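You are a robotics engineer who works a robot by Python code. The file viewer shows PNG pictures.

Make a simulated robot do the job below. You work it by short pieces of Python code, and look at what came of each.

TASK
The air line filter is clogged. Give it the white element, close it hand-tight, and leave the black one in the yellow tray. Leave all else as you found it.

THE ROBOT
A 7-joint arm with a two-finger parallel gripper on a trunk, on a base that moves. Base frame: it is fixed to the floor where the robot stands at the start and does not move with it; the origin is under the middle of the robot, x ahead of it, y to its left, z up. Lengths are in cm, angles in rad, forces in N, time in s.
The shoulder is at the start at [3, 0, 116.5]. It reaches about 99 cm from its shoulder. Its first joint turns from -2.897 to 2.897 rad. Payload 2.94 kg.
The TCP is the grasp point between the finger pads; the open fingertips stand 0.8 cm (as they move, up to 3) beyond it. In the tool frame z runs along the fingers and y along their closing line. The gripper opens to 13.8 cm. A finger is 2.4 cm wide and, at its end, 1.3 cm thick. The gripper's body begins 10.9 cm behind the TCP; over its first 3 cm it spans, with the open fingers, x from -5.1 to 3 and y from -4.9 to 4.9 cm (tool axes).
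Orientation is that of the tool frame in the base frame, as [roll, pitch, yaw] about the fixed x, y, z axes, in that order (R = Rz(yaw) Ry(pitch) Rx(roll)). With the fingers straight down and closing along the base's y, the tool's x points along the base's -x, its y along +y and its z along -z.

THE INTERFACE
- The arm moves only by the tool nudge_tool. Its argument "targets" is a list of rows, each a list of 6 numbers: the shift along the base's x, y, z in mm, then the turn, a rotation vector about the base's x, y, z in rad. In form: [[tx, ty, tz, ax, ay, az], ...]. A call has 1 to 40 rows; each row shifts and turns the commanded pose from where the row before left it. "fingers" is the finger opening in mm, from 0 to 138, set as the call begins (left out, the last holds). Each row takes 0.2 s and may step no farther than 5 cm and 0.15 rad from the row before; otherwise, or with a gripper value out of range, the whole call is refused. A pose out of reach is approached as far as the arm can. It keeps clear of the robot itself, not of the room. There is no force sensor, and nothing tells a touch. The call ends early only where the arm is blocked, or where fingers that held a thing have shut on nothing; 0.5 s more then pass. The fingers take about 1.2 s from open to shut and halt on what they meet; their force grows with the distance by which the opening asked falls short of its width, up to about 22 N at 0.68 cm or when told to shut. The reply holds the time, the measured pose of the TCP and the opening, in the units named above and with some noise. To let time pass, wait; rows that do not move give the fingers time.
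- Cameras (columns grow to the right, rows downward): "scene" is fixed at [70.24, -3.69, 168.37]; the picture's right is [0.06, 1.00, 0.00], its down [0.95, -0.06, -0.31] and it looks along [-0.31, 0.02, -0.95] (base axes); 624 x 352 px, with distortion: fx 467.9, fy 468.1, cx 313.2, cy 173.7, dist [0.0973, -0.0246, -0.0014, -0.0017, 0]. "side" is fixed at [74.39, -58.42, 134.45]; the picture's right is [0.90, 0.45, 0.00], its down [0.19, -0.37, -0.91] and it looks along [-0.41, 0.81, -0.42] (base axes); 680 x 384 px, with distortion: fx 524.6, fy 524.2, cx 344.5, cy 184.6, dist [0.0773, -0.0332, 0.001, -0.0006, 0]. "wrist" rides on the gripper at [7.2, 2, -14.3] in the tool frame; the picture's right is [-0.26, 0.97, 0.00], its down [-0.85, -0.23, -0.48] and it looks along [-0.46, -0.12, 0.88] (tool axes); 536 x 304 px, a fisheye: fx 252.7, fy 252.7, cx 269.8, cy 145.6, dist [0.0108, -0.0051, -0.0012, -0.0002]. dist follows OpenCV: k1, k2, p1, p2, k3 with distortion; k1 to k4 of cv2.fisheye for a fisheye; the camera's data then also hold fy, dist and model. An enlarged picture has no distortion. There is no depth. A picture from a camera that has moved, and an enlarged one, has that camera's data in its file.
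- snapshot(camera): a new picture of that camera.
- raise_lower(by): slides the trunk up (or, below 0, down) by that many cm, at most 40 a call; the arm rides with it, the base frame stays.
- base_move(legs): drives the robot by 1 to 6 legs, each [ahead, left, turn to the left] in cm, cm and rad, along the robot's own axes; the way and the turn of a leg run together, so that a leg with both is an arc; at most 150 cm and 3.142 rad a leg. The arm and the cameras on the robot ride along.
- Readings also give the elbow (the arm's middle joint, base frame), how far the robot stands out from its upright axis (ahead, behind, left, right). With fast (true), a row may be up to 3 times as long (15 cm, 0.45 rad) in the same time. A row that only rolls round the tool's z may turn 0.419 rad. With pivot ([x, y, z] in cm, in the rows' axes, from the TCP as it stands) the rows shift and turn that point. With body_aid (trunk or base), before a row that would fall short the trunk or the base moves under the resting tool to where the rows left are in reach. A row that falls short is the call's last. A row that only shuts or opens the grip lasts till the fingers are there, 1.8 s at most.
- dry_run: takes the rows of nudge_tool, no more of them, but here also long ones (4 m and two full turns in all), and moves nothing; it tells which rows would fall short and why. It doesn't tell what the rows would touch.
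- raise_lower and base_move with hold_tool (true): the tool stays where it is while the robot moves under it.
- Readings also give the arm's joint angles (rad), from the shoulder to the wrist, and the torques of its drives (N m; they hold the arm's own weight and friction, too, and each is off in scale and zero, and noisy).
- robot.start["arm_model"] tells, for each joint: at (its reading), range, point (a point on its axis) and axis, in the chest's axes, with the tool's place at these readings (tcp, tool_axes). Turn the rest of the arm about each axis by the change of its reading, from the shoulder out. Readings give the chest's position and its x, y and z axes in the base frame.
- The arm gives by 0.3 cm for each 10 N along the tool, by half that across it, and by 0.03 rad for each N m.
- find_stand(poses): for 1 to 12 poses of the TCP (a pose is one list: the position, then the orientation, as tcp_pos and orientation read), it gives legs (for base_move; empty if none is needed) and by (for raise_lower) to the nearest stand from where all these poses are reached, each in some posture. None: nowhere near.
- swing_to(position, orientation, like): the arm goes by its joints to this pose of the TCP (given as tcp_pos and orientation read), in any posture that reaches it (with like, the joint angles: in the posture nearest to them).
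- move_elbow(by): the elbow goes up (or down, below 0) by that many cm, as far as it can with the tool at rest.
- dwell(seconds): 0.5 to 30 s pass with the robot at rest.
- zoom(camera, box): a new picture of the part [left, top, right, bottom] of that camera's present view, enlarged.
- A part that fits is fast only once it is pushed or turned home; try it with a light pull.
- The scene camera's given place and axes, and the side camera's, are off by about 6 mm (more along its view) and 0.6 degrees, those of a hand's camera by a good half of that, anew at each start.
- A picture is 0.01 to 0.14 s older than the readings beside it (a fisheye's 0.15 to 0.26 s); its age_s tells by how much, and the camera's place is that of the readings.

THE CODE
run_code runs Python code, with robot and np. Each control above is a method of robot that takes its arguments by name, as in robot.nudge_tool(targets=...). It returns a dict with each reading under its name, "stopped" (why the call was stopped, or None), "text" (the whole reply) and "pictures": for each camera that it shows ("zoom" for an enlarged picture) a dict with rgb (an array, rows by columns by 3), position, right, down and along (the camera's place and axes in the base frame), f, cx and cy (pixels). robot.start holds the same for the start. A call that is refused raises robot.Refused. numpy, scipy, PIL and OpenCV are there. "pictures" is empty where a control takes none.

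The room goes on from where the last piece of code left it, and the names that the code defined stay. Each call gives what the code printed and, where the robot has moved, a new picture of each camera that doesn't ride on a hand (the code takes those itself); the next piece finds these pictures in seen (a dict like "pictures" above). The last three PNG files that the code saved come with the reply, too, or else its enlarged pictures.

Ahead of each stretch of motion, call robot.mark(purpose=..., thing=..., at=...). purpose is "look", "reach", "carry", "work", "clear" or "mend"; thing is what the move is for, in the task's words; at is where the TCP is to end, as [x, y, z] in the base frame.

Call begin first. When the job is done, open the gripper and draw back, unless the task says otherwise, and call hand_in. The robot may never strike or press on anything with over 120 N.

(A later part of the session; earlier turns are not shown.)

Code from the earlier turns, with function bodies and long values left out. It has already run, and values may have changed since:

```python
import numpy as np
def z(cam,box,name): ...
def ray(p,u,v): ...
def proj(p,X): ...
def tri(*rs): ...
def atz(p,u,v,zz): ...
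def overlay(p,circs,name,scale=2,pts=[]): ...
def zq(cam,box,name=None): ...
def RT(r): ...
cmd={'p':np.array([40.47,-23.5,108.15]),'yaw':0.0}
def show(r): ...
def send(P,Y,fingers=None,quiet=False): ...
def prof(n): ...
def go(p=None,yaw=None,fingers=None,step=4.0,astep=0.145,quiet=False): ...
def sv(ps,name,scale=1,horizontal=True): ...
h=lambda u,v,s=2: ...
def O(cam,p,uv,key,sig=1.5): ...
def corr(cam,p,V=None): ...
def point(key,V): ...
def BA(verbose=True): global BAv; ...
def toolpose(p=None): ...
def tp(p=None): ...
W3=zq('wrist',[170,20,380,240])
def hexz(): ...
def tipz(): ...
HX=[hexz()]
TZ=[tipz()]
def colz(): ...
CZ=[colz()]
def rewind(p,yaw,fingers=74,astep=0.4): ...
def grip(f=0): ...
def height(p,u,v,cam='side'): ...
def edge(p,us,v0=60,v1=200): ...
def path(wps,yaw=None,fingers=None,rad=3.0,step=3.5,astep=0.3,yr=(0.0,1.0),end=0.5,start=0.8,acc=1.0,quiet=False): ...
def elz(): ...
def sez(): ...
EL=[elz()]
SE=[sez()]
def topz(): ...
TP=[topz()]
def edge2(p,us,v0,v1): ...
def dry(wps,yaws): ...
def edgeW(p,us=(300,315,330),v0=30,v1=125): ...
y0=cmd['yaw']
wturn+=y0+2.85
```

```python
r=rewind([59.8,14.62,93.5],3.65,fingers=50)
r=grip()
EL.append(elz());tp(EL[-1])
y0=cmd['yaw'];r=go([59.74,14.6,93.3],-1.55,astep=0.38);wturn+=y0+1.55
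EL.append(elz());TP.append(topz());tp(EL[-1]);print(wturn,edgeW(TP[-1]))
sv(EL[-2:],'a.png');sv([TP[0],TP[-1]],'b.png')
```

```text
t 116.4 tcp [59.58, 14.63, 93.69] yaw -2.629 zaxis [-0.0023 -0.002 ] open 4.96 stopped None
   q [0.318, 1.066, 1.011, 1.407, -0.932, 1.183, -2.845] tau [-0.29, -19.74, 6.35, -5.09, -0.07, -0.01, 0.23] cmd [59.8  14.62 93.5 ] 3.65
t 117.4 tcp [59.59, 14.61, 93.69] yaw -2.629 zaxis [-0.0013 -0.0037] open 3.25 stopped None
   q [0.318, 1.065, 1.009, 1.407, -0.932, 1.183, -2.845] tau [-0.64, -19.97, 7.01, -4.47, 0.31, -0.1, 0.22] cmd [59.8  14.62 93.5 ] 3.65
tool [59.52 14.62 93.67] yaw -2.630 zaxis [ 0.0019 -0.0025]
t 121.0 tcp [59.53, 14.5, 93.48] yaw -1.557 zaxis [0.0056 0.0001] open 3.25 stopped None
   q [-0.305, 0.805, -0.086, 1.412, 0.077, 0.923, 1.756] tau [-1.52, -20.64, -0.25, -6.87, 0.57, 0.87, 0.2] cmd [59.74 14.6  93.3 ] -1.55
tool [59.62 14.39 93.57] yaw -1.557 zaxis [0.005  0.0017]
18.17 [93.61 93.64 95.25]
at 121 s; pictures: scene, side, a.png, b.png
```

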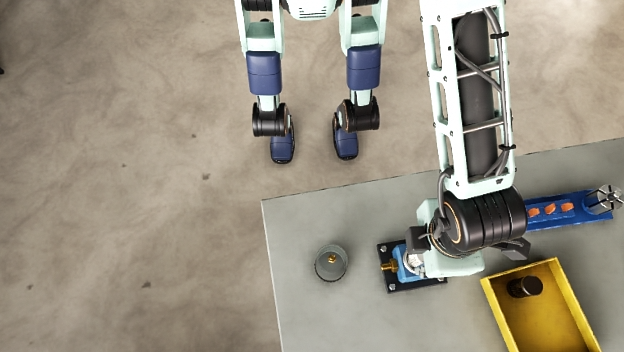

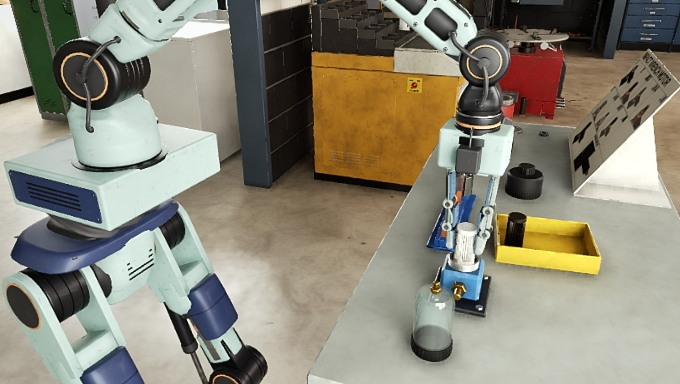

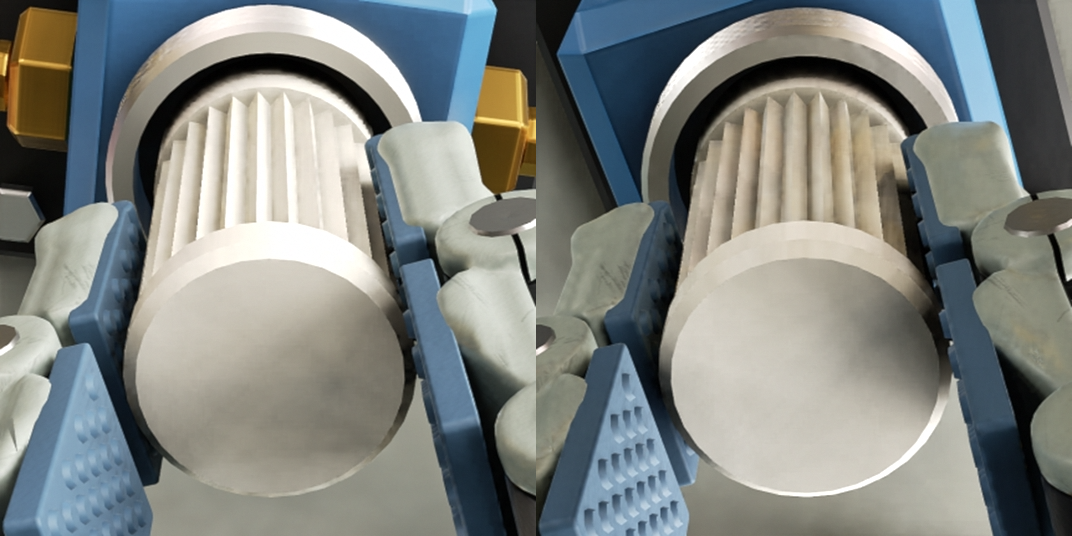

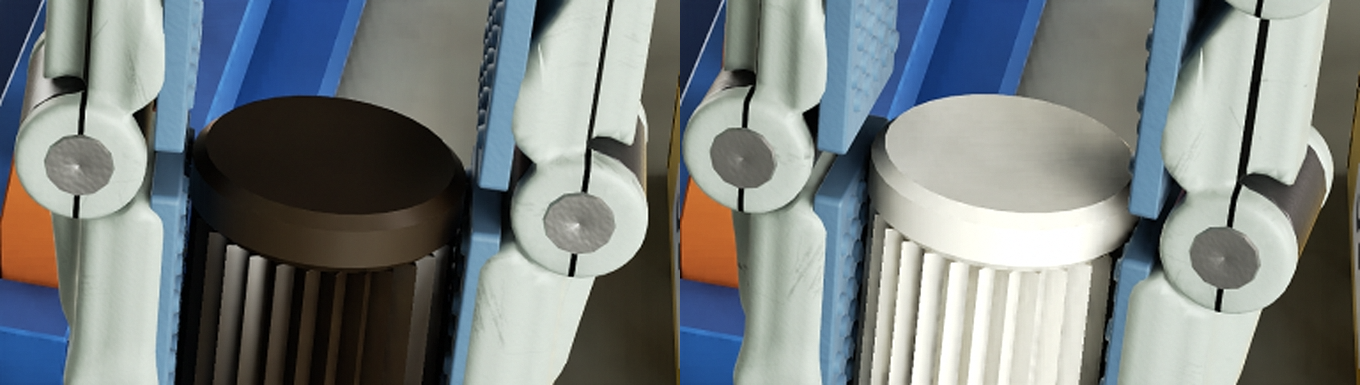

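```python
n0=len(EL)-1
for yy in (-1.95,-2.15,-2.3,-2.45):
    y0=cmd['yaw'];r=go(None,yy,astep=0.15);wturn+=y0-yy
    EL.append(elz());TP.append(topz());print(wturn,edgeW(TP[-1],(270,285,300)))
    if r['joint torques'][6]>0.42 or r['stopped']: break
sv([p['rgb'][60:260,140:400] for p in EL[n0:]],'a.png');sv([TP[0],TP[-1]],'b.png')
print(edge2(TP[0],(270,285,300),60,130))
```

```text
t 122.1 tcp [59.5, 14.51, 93.47] yaw -1.947 zaxis [ 0.0046 -0.0008] open 3.25 stopped None
   q [-0.368, 0.812, -0.182, 1.41, 0.161, 0.93, 2.094] tau [-1.46, -20.88, -1.12, -6.62, 0.58, 0.42, 0.37] cmd [59.74 14.6  93.3 ] -1.95
18.57 [96.88 95.3  94.51]
t 122.8 tcp [59.49, 14.52, 93.46] yaw -2.146 zaxis [ 0.0047 -0.003 ] open 3.25 stopped None
   q [-0.4, 0.817, -0.229, 1.41, 0.202, 0.934, 2.265] tau [-2.24, -20.33, -0.8, -6.72, 0.68, 0.37, 0.38] cmd [59.74 14.6  93.3 ] -2.15
18.77 [96.8  95.5  95.02]
t 123.4 tcp [59.69, 14.63, 93.48] yaw -2.287 zaxis [ 0.0057 -0.005 ] open 3.19 stopped None
   q [-0.403, 0.815, -0.23, 1.41, 0.199, 0.934, 2.414] tau [-0.12, -21.19, -0.64, -5.43, 0.47, 0.53, 0.55] cmd [59.74 14.6  93.3 ] -2.3
18.919999999999998 [95.44 95.88 66.93]
[97.53 95.69 95.16]
at 123 s; pictures: scene, side, a.png, b.png
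```

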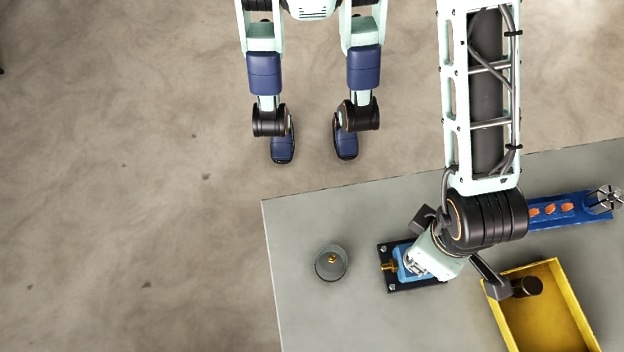

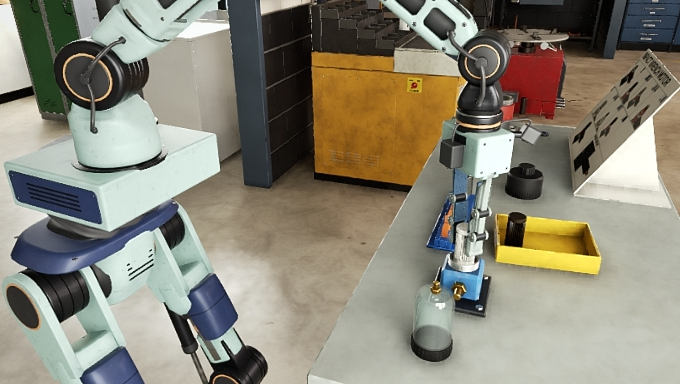

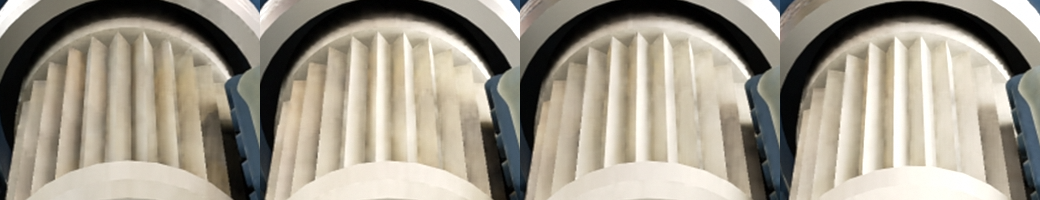

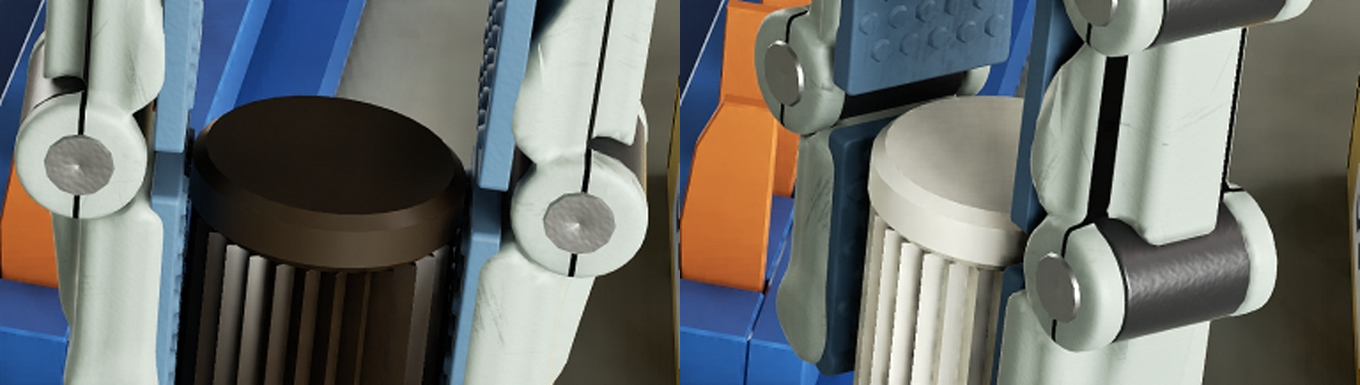

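```python
y0=cmd['yaw'];r=go(None,-2.38,astep=0.15);wturn+=y0+2.38
EL.append(elz());TP.append(topz())
sv([p['rgb'][60:260,140:400] for p in EL[-3:]],'a.png',2);sv([p['rgb'][80:385,150:400] for p in TP[-3:]],'b.png',2)
```

```text
t 124.0 tcp [59.71, 14.62, 93.5] yaw -2.359 zaxis [0.004  0.0003] open 3.21 stopped None
   q [-0.407, 0.817, -0.243, 1.41, 0.22, 0.935, 2.468] tau [-0.88, -20.33, -2.55, -5.7, 0.38, 0.7, 0.82] cmd [59.74 14.6  93.3 ] -2.38
at 124 s; pictures: scene, side, a.png, b.png
```

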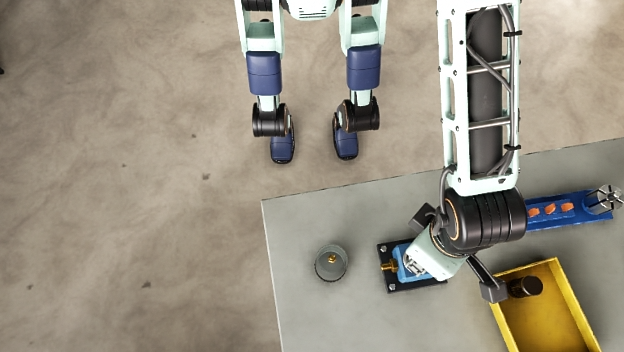

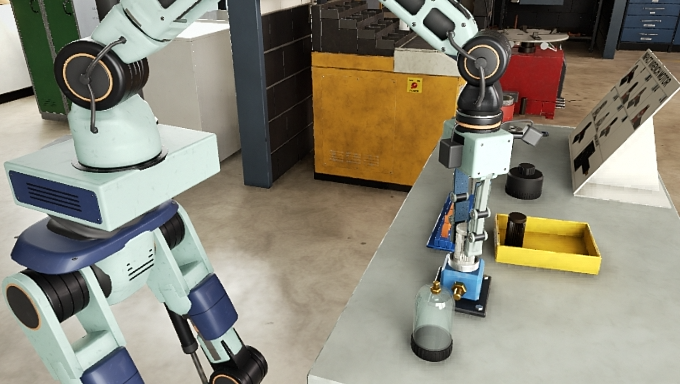

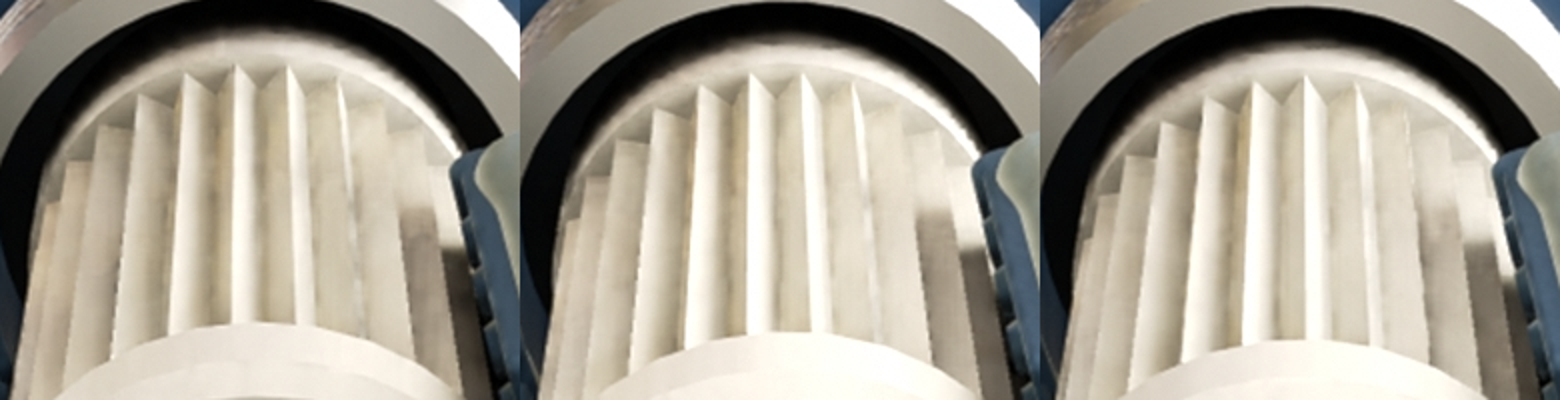

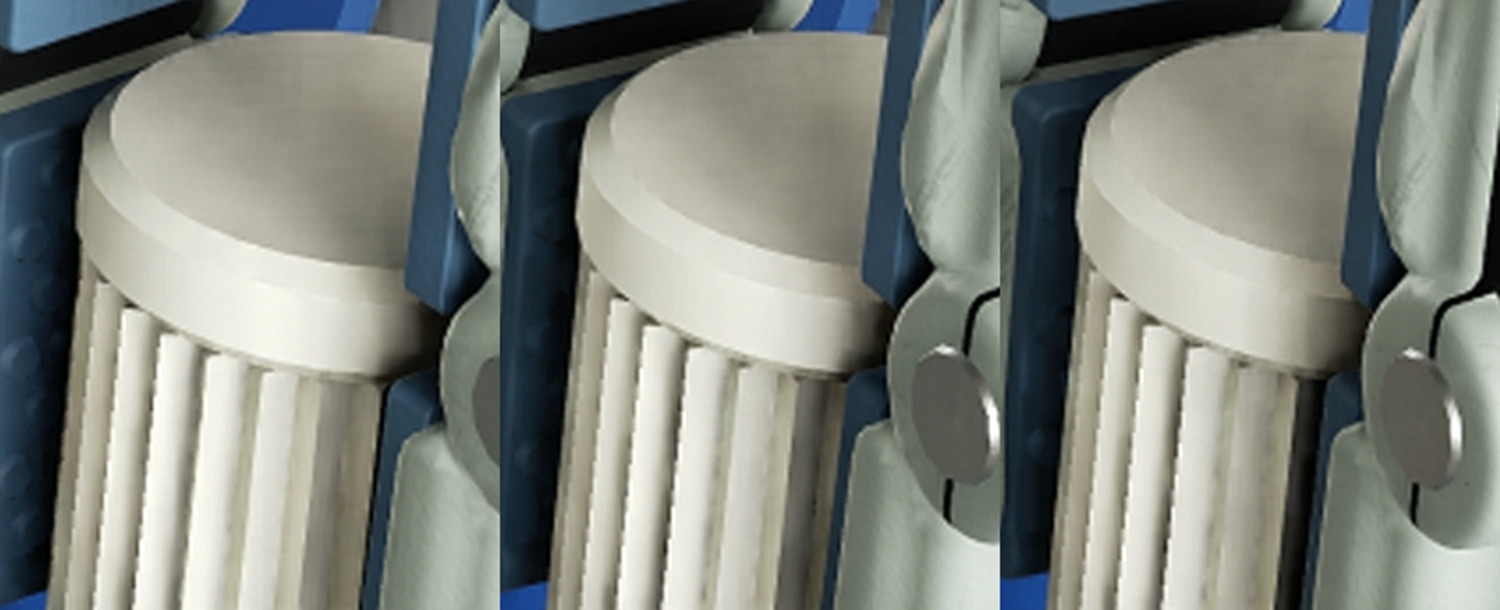

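```python
robot.mark(purpose='clear',thing='white element',at=[59.7,14.6,99])
r=grip(78)
robot.mark(purpose='reach',thing='air line filter bowl',at=[59.22,-0.12,85.15])
r=path([[59.74,14.6,98.8],[59.3,-0.12,98.8],[59.3,-0.12,84.95]],yaw=1.9,yr=(0.0,0.97),rad=3.0,end=0.4,step=1.3,start=0.6,acc=0.4,astep=0.146)
W9=zq('wrist',[170,20,380,240]);tp(W9)
sv([W3,W9],'a.png');HX.append(hexz());sv([HX[0],HX[-1]],'b.png')
S12=zq('side',[400,270,480,375]);sv([S12],'c.png',2)
```

```text
t 125.0 tcp [59.53, 14.6, 93.51] yaw -2.378 zaxis [0.0003 0.0025] open 7.82 stopped None
   q [-0.41, 0.819, -0.246, 1.408, 0.223, 0.942, 2.484] tau [-0.06, -21.3, -2.0, -6.8, -0.15, 0.0, 0.22] cmd [59.74 14.6  93.3 ] -2.38
t 131.9 tcp [59.21, -0.19, 85.15] yaw 1.903 zaxis [-0.0002 -0.0011] open 7.82 stopped None
   q [0.379, 0.99, 0.572, 1.513, -0.658, 0.838, -1.463] tau [0.0, -20.65, 3.29, -4.89, -0.13, -0.09, 0.22] cmd [59.3  -0.12 84.95] 1.9
tool [59.26 -0.26 85.07] yaw 1.899 zaxis [-0.0004 -0.004 ]
at 132 s; pictures: scene, side, a.png, b.png, c.png
```

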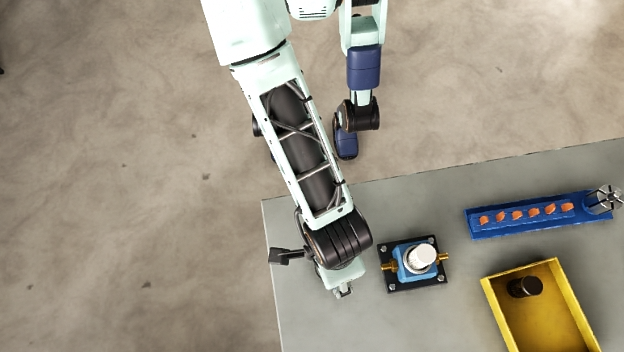

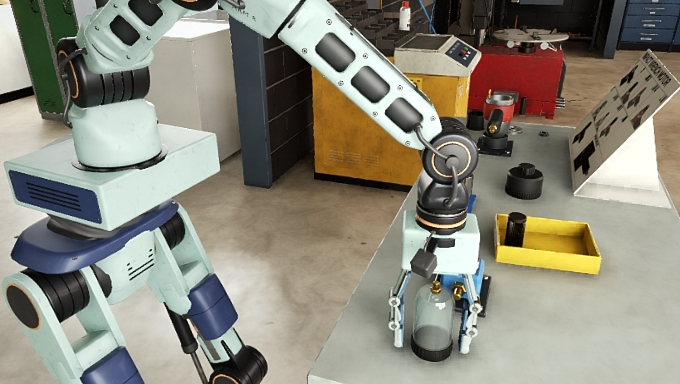

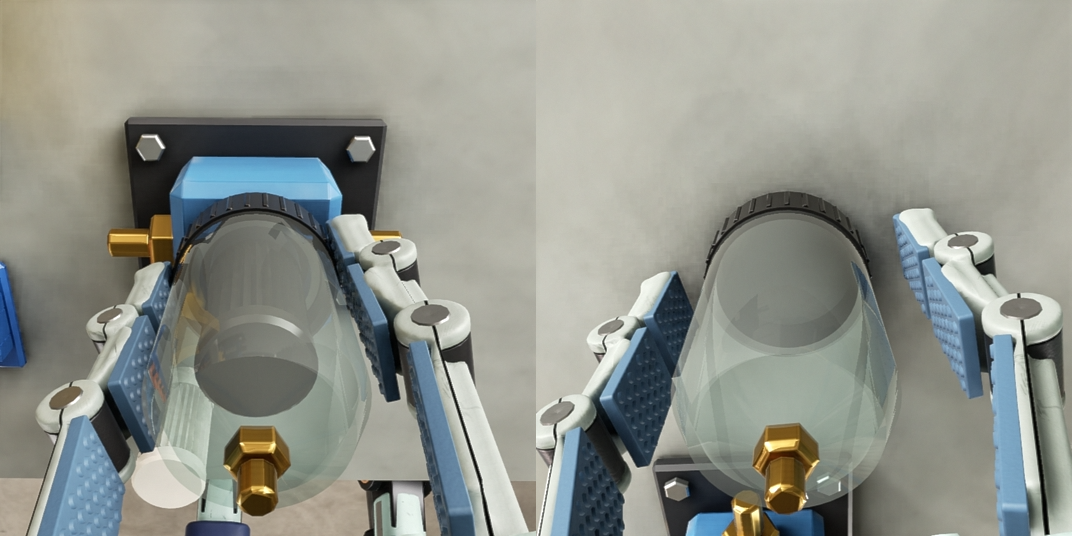

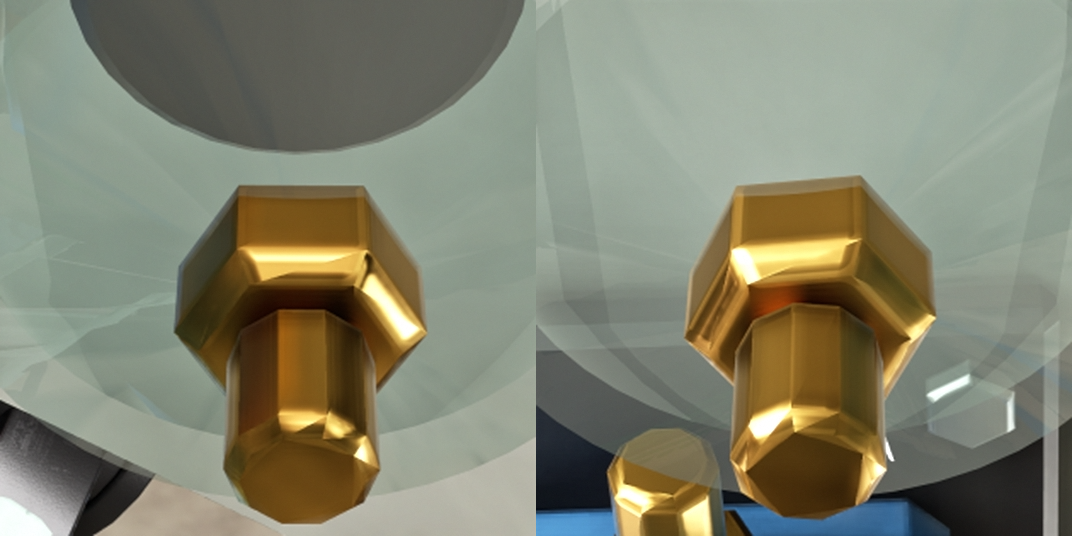

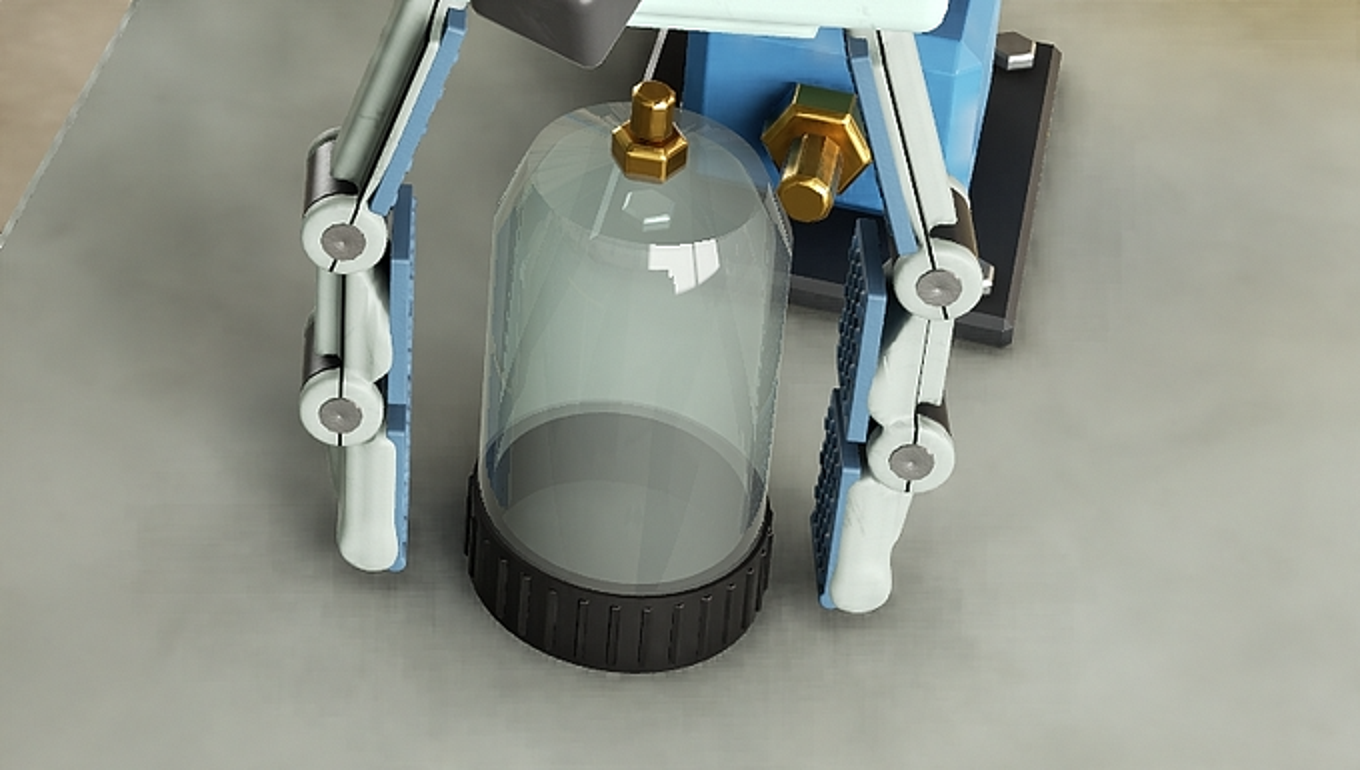

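```python
r=send([[59.41,-0.11,84.93]],[1.9],fingers=0)
if r['opening']>6.0: r=grip()
HX.append(hexz());tp(HX[-1])
assert 5.5<r['opening']<5.9
robot.mark(purpose='carry',thing='air line filter bowl',at=[59.65,14.62,91.2])
r=path([[59.41,-0.11,101.2],[59.76,14.62,101.2],[59.76,14.62,92.3]],yaw=3.6,yr=(0.03,0.82),rad=2.5,end=0.4,step=2.6,acc=0.6,astep=0.146)
HX.append(hexz());tp(HX[-1]);sv(HX[-2:],'a.png')
S13=zq('side',[435,230,495,280]);x,y=BAv['c']
overlay(corr('side',S13),[(x,y,88.95,2.88),(x,y,87.15,2.5)],'b.png')
W10=zq('wrist',[205,55,335,165]);overlay(corr('wrist',W10),[(x,y,88.15,2.4),(x,y,93.86,1.5)],'c.png')
```

```text
t 132.9 tcp [59.21, -0.16, 85.23] yaw 1.903 zaxis [ 0.0009 -0.0008] open 5.73 stopped None
   q [0.377, 0.991, 0.571, 1.511, -0.658, 0.838, -1.463] tau [0.1, -20.18, 3.56, -5.91, 0.01, 0.12, 0.16] cmd [59.41 -0.11 84.93] 1.9
tool [59.26 -0.22 85.13] yaw 1.901 zaxis [ 0.0008 -0.004 ]
t 137.2 tcp [59.61, 14.47, 92.5] yaw -2.685 zaxis [-0.0006 -0.001 ] open 5.73 stopped None
   q [0.3, 1.063, 0.96, 1.408, -0.904, 1.143, -2.805] tau [-0.23, -19.92, 6.01, -5.15, -0.14, -0.12, 0.23] cmd [59.76 14.62 92.3 ] 3.6
tool [59.6  14.39 92.44] yaw -2.686 zaxis [-0.0007 -0.0013]
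at 137 s; pictures: scene, side, a.png, b.png, c.png
```

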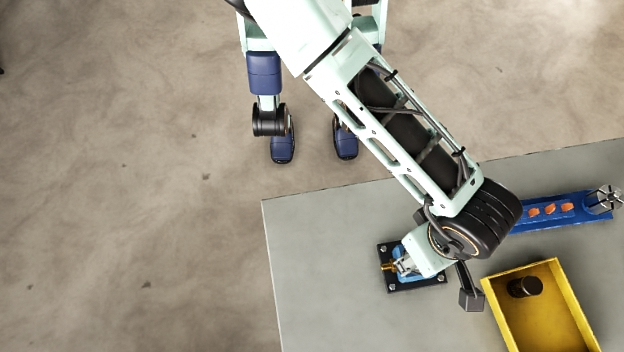

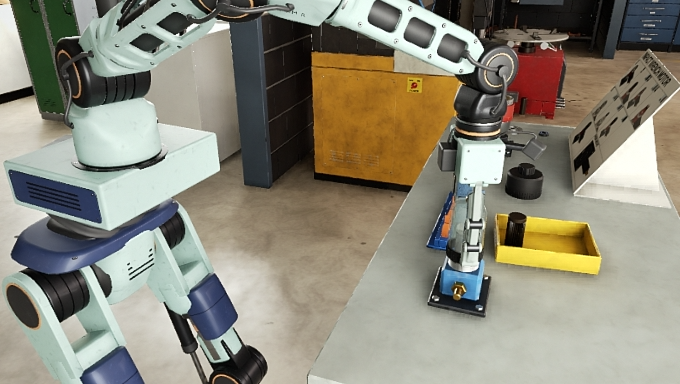

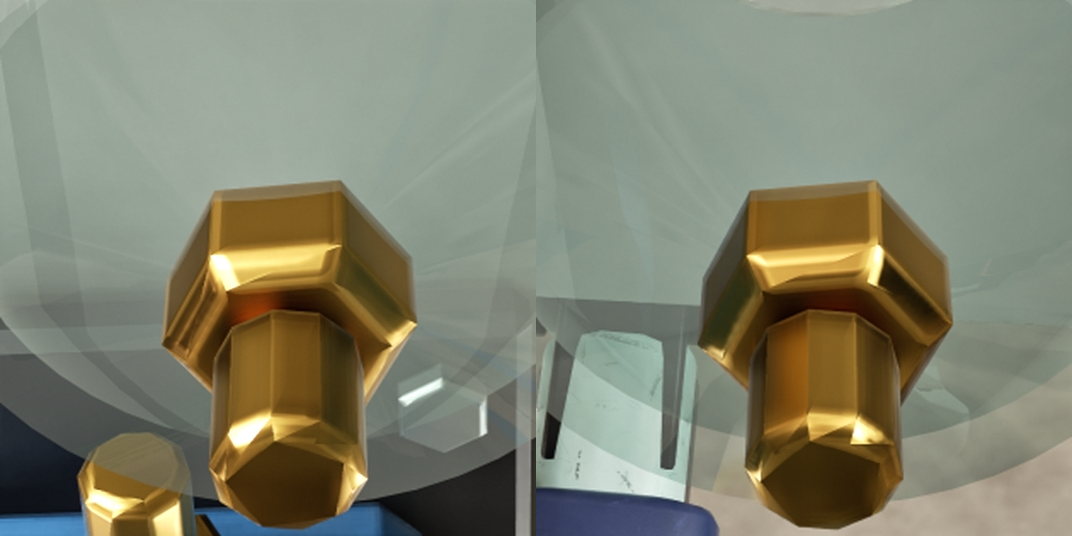

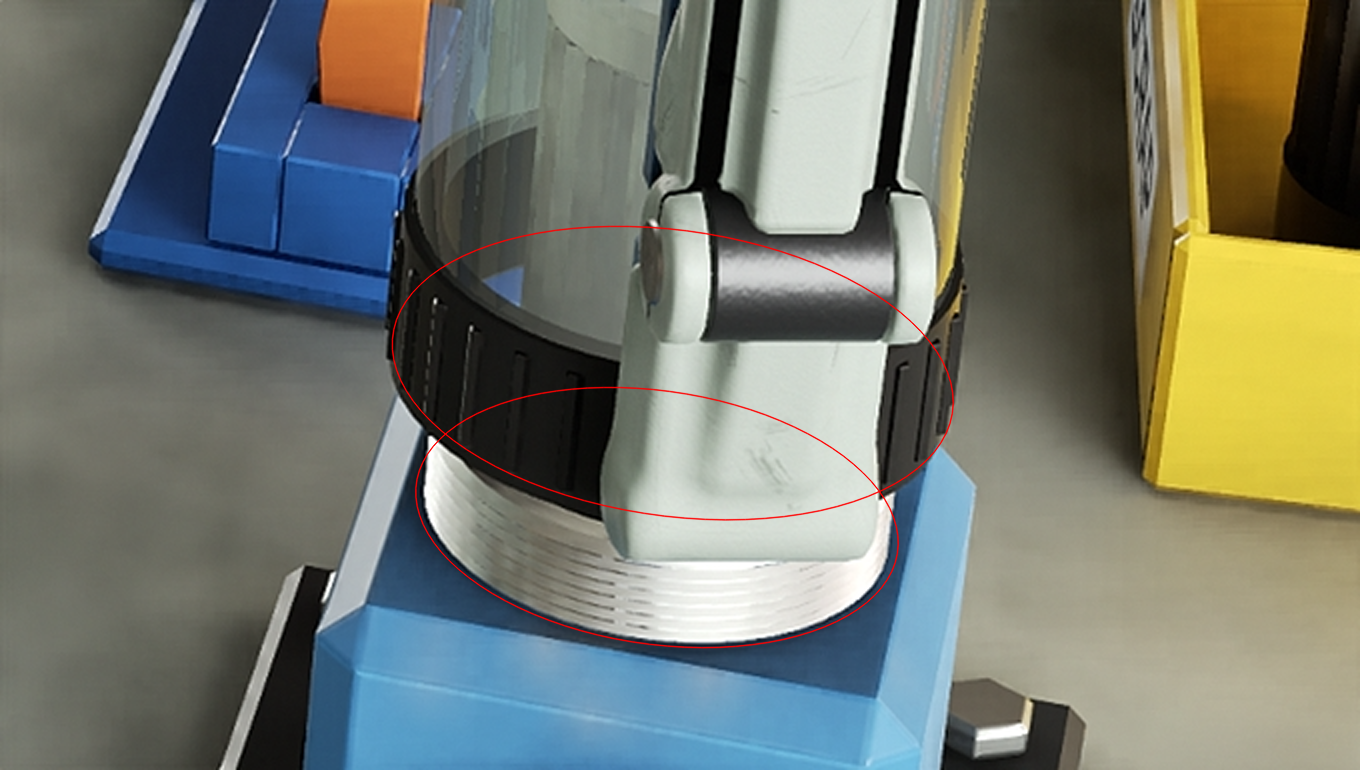

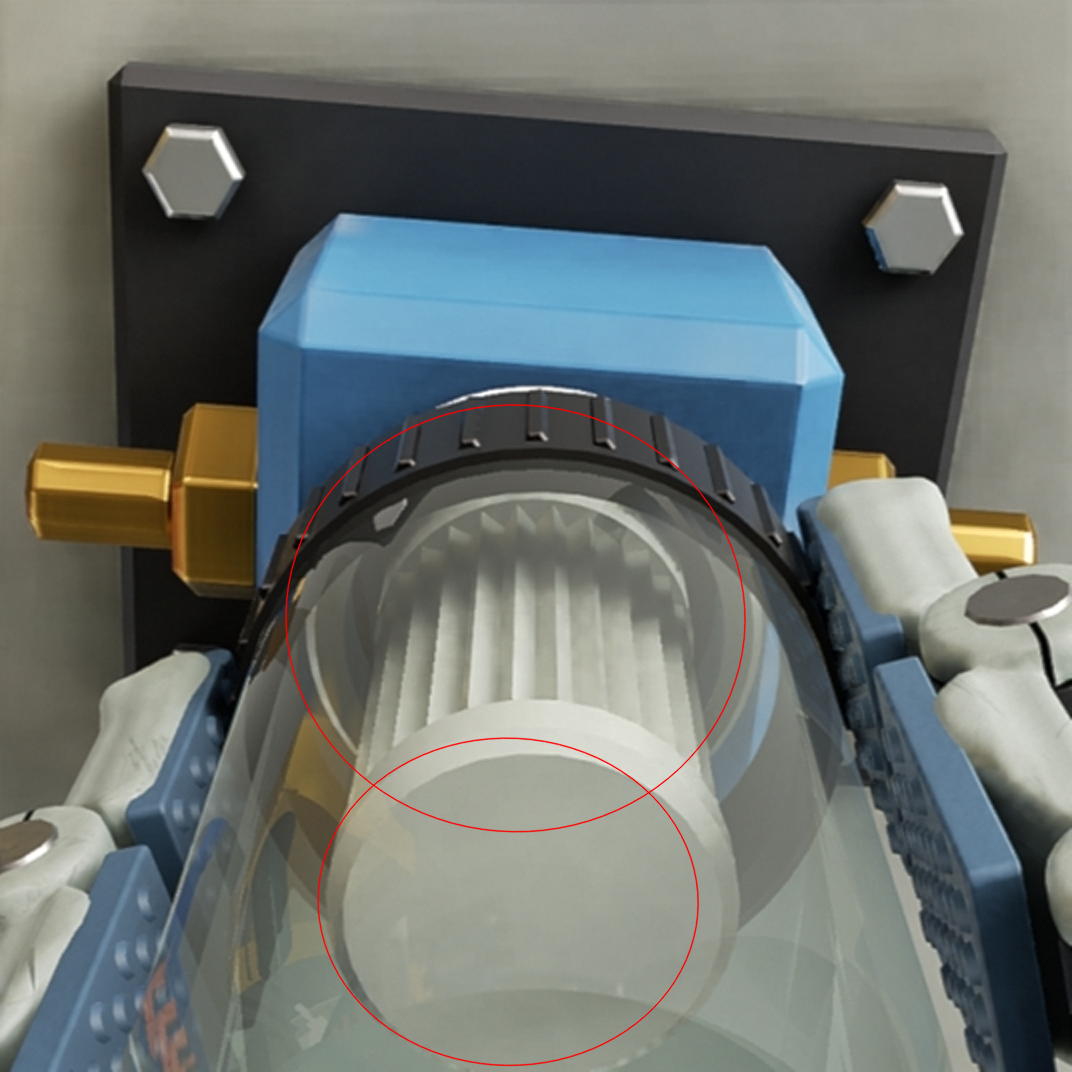

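```python
r=send([[59.78,14.65,z_] for z_ in (92.0,91.6,91.25,90.95,90.75)],[3.6]*5)
HX.append(hexz());CZ.append(colz());tp(HX[-1]);print(edge(CZ[-1],[170,190,230]))
sv(HX[-2:],'a.png');sv([CZ[-3],CZ[-1]],'b.png')
```

```text
t 138.4 tcp [59.63, 14.57, 91.18] yaw -2.685 zaxis [-0.0006 -0.001 ] open 5.73 stopped None
   q [0.291, 1.082, 0.944, 1.405, -0.916, 1.124, -2.8] tau [0.46, -17.11, 4.69, -2.96, -0.13, -0.54, 0.25] cmd [59.78 14.65 90.75] 3.6
tool [59.52 14.49 91.21] yaw -2.687 zaxis [0.0011 0.0006]
[np.float64(86.2), np.float64(98.3), np.float64(116.7)]
at 138 s; pictures: scene, side, a.png, b.png
```

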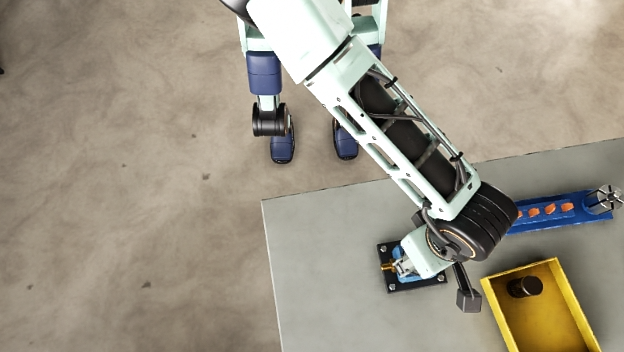

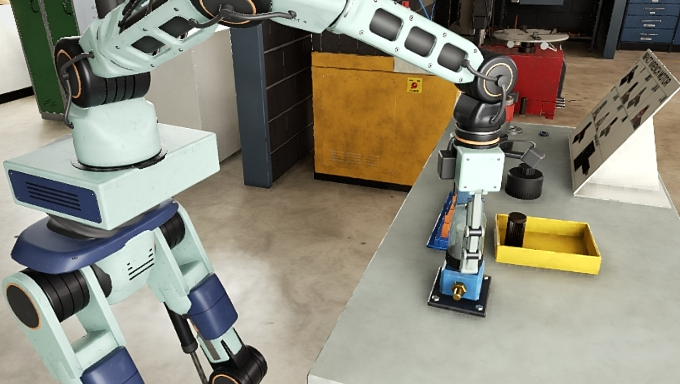

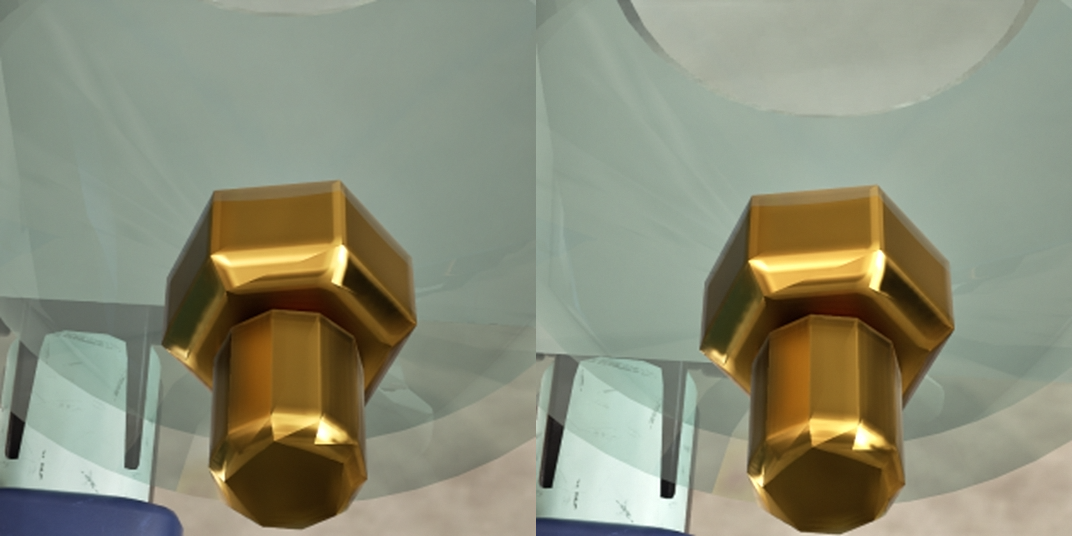

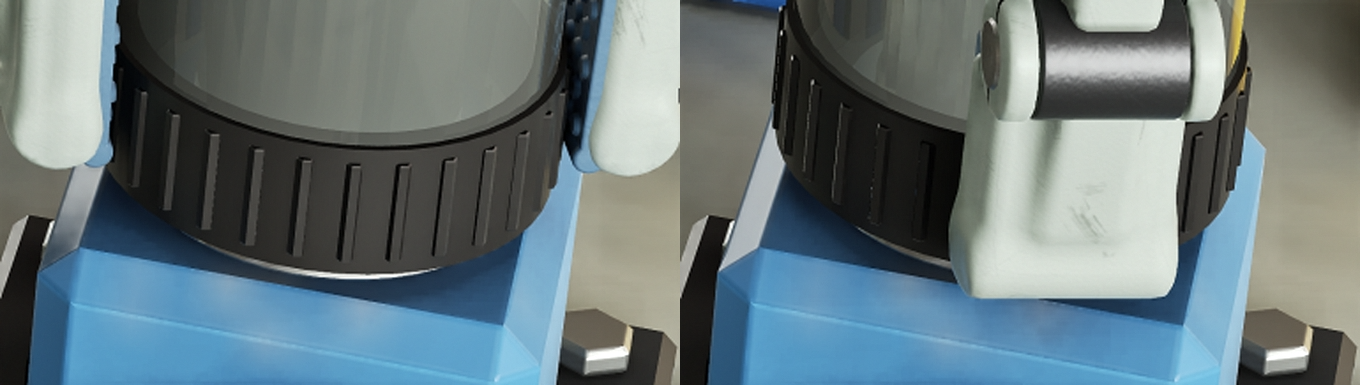

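```python
robot.mark(purpose='work',thing='air line filter bowl',at=[59.65,14.6,90.8])
bturn=0
y0=cmd['yaw'];r=go([59.76,14.64,90.62],-2.85,astep=0.36);bturn+=y0+2.85
HX.append(hexz());CZ.append(colz());tp(HX[-1]);print(bturn,edge(CZ[-1],[170,190,210]))
sv(HX[-2:],'a.png');sv(CZ[-2:],'b.png')
```

```text
t 142.8 tcp [59.65, 14.7, 91.14] yaw -2.850 zaxis [ 0.0011 -0.0003] open 5.73 stopped None
   q [-0.52, 0.894, -0.426, 1.407, 0.412, 0.932, 2.834] tau [-0.28, -17.64, -3.57, -5.59, 0.09, -0.19, 0.24] cmd [59.76 14.64 90.62] -2.85
tool [59.68 14.52 91.12] yaw -2.849 zaxis [0.0011 0.0005]
6.45 [np.float64(121.6), np.float64(109.2), np.float64(119.4)]
at 143 s; pictures: scene, side, a.png, b.png
```

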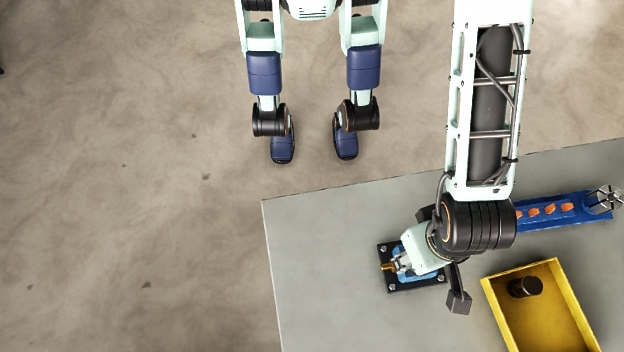

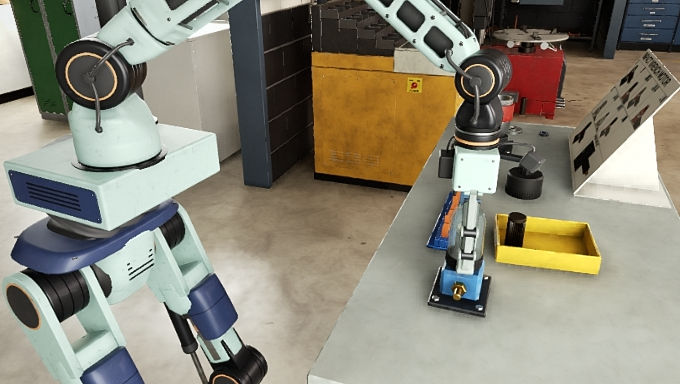

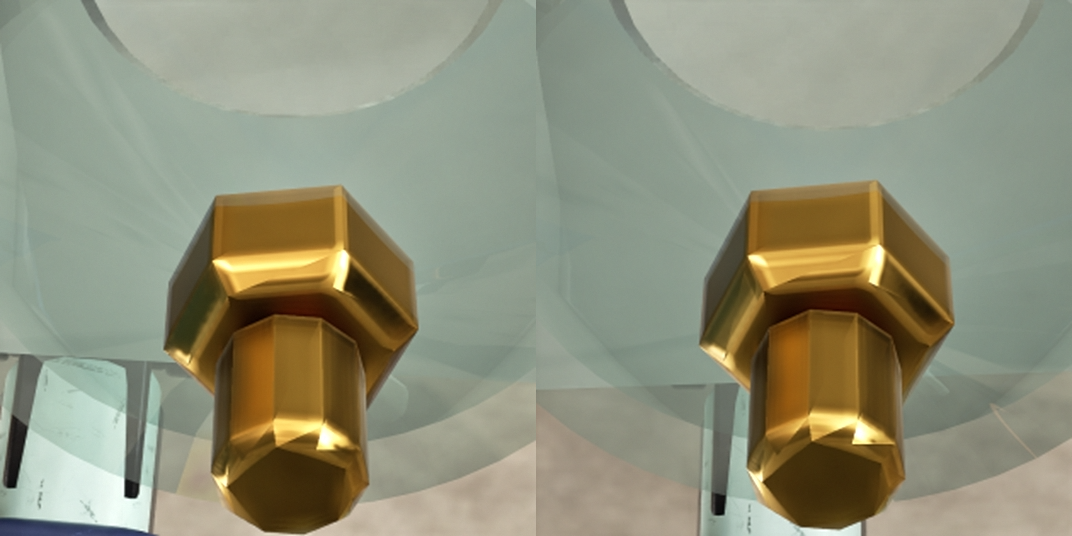

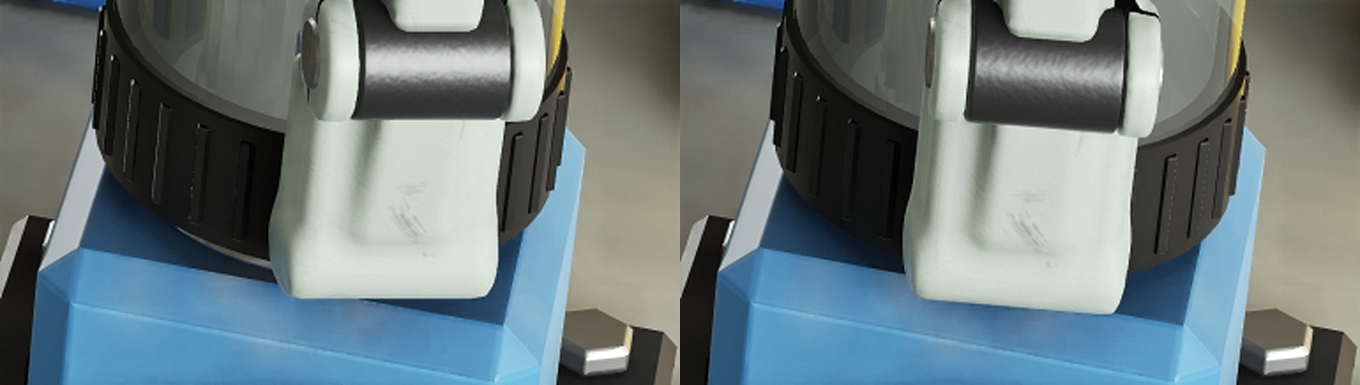

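```python
r=rewind([59.8,14.66,90.85],3.62,fingers=74)
r=grip()
y0=cmd['yaw'];r=go([59.76,14.64,90.65],-2.85,astep=0.38);bturn+=y0+2.85
CZ.append(colz());print(bturn,edge(CZ[-1],[170,190,210]))
assert not r['stopped'] and r['joint torques'][6]<0.5
r=rewind([59.8,14.66,90.7],3.62,fingers=74)
r=grip()
HX.append(hexz())
y0=cmd['yaw'];r=go([59.76,14.64,90.53],-1.55,astep=0.38);bturn+=y0+1.55
HX.append(hexz());CZ.append(colz());TZ.append(tipz());tp(HX[-1]);print(bturn,edge(CZ[-1],[170,190,210]))
sv(HX[-2:],'a.png');sv(CZ[-2:],'b.png');sv([TZ[0],TZ[-1]],'c.png')
```

```text
t 147.3 tcp [59.68, 14.62, 90.89] yaw -2.666 zaxis [ 0.0048 -0.0027] open 7.39 stopped None
   q [0.291, 1.084, 0.944, 1.412, -0.927, 1.117, -2.813] tau [0.43, -20.8, 5.9, -4.42, -0.02, -0.01, 0.23] cmd [59.8  14.66 90.85] 3.62
t 148.3 tcp [59.67, 14.62, 90.91] yaw -2.666 zaxis [ 0.0048 -0.0027] open 5.76 stopped None
   q [0.293, 1.084, 0.944, 1.414, -0.925, 1.117, -2.813] tau [-0.26, -20.39, 5.66, -4.47, -0.09, 0.0, 0.16] cmd [59.8  14.66 90.85] 3.62
t 152.5 tcp [59.59, 14.69, 90.8] yaw -2.850 zaxis [ 0.0027 -0.0019] open 5.76 stopped None
   q [-0.52, 0.897, -0.426, 1.412, 0.415, 0.922, 2.833] tau [0.05, -20.92, -3.81, -6.95, -0.02, 0.05, 0.21] cmd [59.76 14.64 90.65] -2.85
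12.920000000000002 [np.float64(108.7), np.float64(120.9), np.float64(130.4)]
t 156.9 tcp [59.57, 14.67, 90.76] yaw -2.658 zaxis [-0.0006 -0.0032] open 7.37 stopped None
   q [0.29, 1.084, 0.939, 1.41, -0.92, 1.117, -2.822] tau [0.19, -19.82, 6.31, -4.71, -0.15, -0.03, 0.18] cmd [59.8  14.66 90.7 ] 3.62
t 157.9 tcp [59.58, 14.68, 90.77] yaw -2.662 zaxis [ 0.0003 -0.005 ] open 5.72 stopped None
   q [0.288, 1.084, 0.937, 1.408, -0.918, 1.117, -2.82] tau [-0.18, -20.17, 6.28, -5.25, -0.01, -0.1, 0.21] cmd [59.8  14.66 90.7 ] 3.62
t 161.5 tcp [59.59, 14.53, 90.6] yaw -1.552 zaxis [0.0016 0.001 ] open 5.72 stopped None
   q [-0.333, 0.857, -0.129, 1.415, 0.129, 0.874, 1.719] tau [-1.37, -20.16, -1.03, -5.86, 0.27, 0.72, 0.27] cmd [59.76 14.64 90.53] -1.55
tool [59.75 14.55 90.48] yaw -1.554 zaxis [0.0028 0.0051]
18.090000000000003 [np.float64(117.6), np.float64(153.9), np.float64(139.2)]
at 161 s; pictures: scene, side, a.png, b.png, c.png
```

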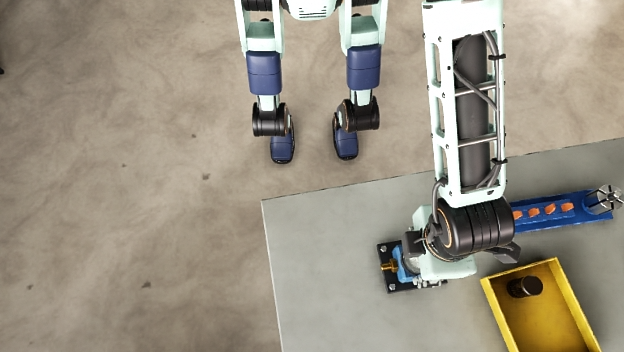

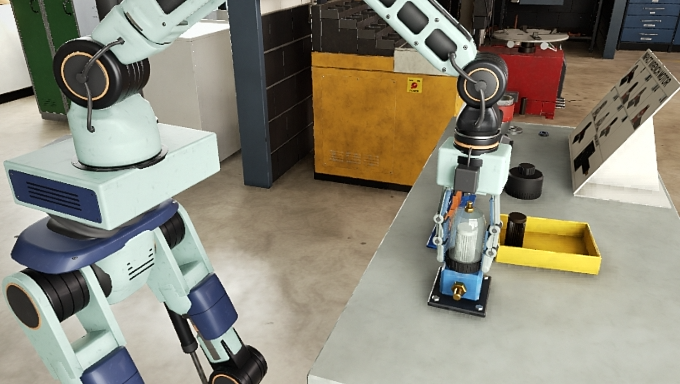

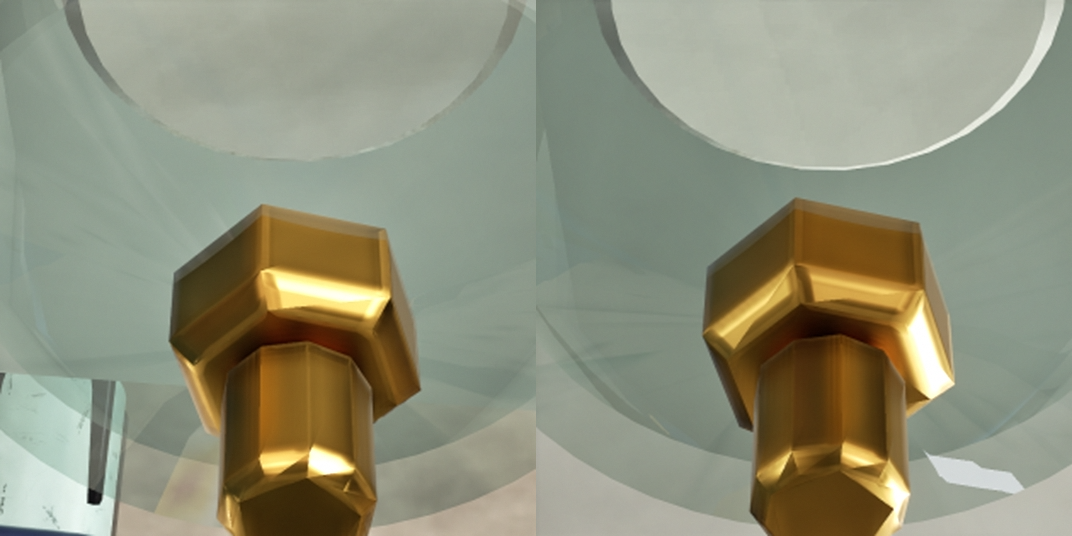

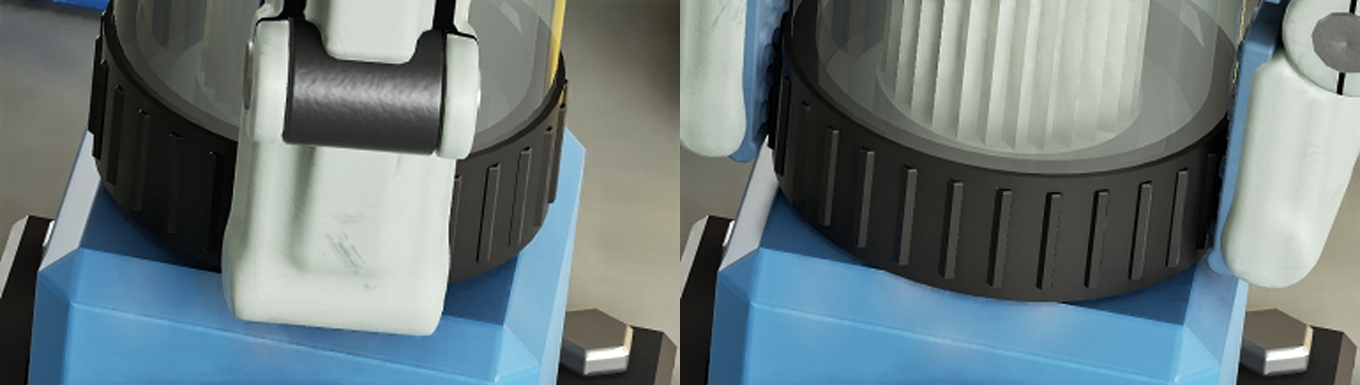

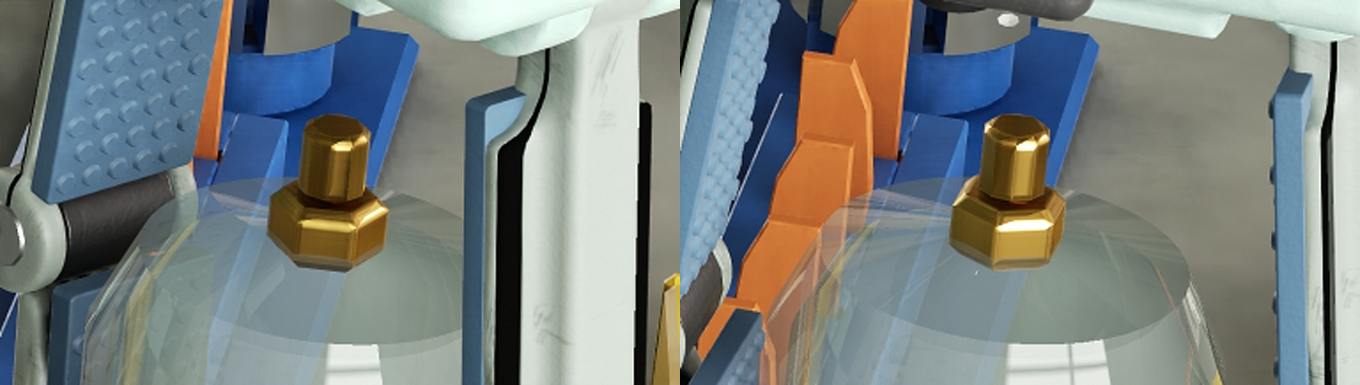

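```python
n0=len(HX)-1
for yy in (-2.1,-2.25,-2.35,-2.45):
    y0=cmd['yaw'];r=go(None,yy,astep=0.15);bturn+=y0-yy
    HX.append(hexz());CZ.append(colz());TZ.append(tipz());print(bturn,edge(CZ[-1],[170,190,210]))
    if r['joint torques'][6]>0.85 or r['stopped']: break
sv([p['rgb'][150:536,140:450] for p in HX[n0:]],'a.png');sv(CZ[-2:],'b.png');sv(TZ[-2:],'c.png')
```

```text
t 162.7 tcp [59.57, 14.54, 90.59] yaw -2.090 zaxis [0.0019 0.0001] open 5.72 stopped None
   q [-0.415, 0.869, -0.258, 1.415, 0.253, 0.887, 2.176] tau [-1.22, -21.44, -2.01, -5.58, 0.43, 0.19, 0.49] cmd [59.76 14.64 90.53] -2.1
18.640000000000004 [np.float64(118.3), np.float64(130.3), np.float64(140.2)]
t 163.4 tcp [59.7, 14.55, 90.67] yaw -2.239 zaxis [0.0031 0.0014] open 5.67 stopped None
   q [-0.438, 0.874, -0.293, 1.414, 0.288, 0.892, 2.302] tau [-0.32, -20.77, -3.15, -5.07, 0.13, 0.53, 0.5] cmd [59.76 14.64 90.53] -2.25
18.790000000000003 [np.float64(119.0), np.float64(130.3), np.float64(140.4)]
t 163.9 tcp [59.7, 14.54, 90.67] yaw -2.334 zaxis [0.0039 0.0004] open 5.67 stopped None
   q [-0.452, 0.878, -0.314, 1.415, 0.311, 0.894, 2.382] tau [-1.08, -19.82, -2.12, -5.39, 0.45, 0.73, 0.55] cmd [59.76 14.64 90.53] -2.35
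18.890000000000004 [np.float64(118.8), np.float64(130.5), np.float64(140.6)]
t 164.5 tcp [59.67, 14.51, 90.66] yaw -2.425 zaxis [0.0047 0.0007] open 5.67 stopped None
   q [-0.466, 0.881, -0.337, 1.417, 0.332, 0.895, 2.461] tau [0.06, -20.95, -2.19, -5.21, 0.65, 0.58, 0.97] cmd [59.76 14.64 90.53] -2.45
18.990000000000006 [np.float64(118.8), np.float64(130.5), np.float64(140.6)]
at 164 s; pictures: scene, side, a.png, b.png, c.png
```

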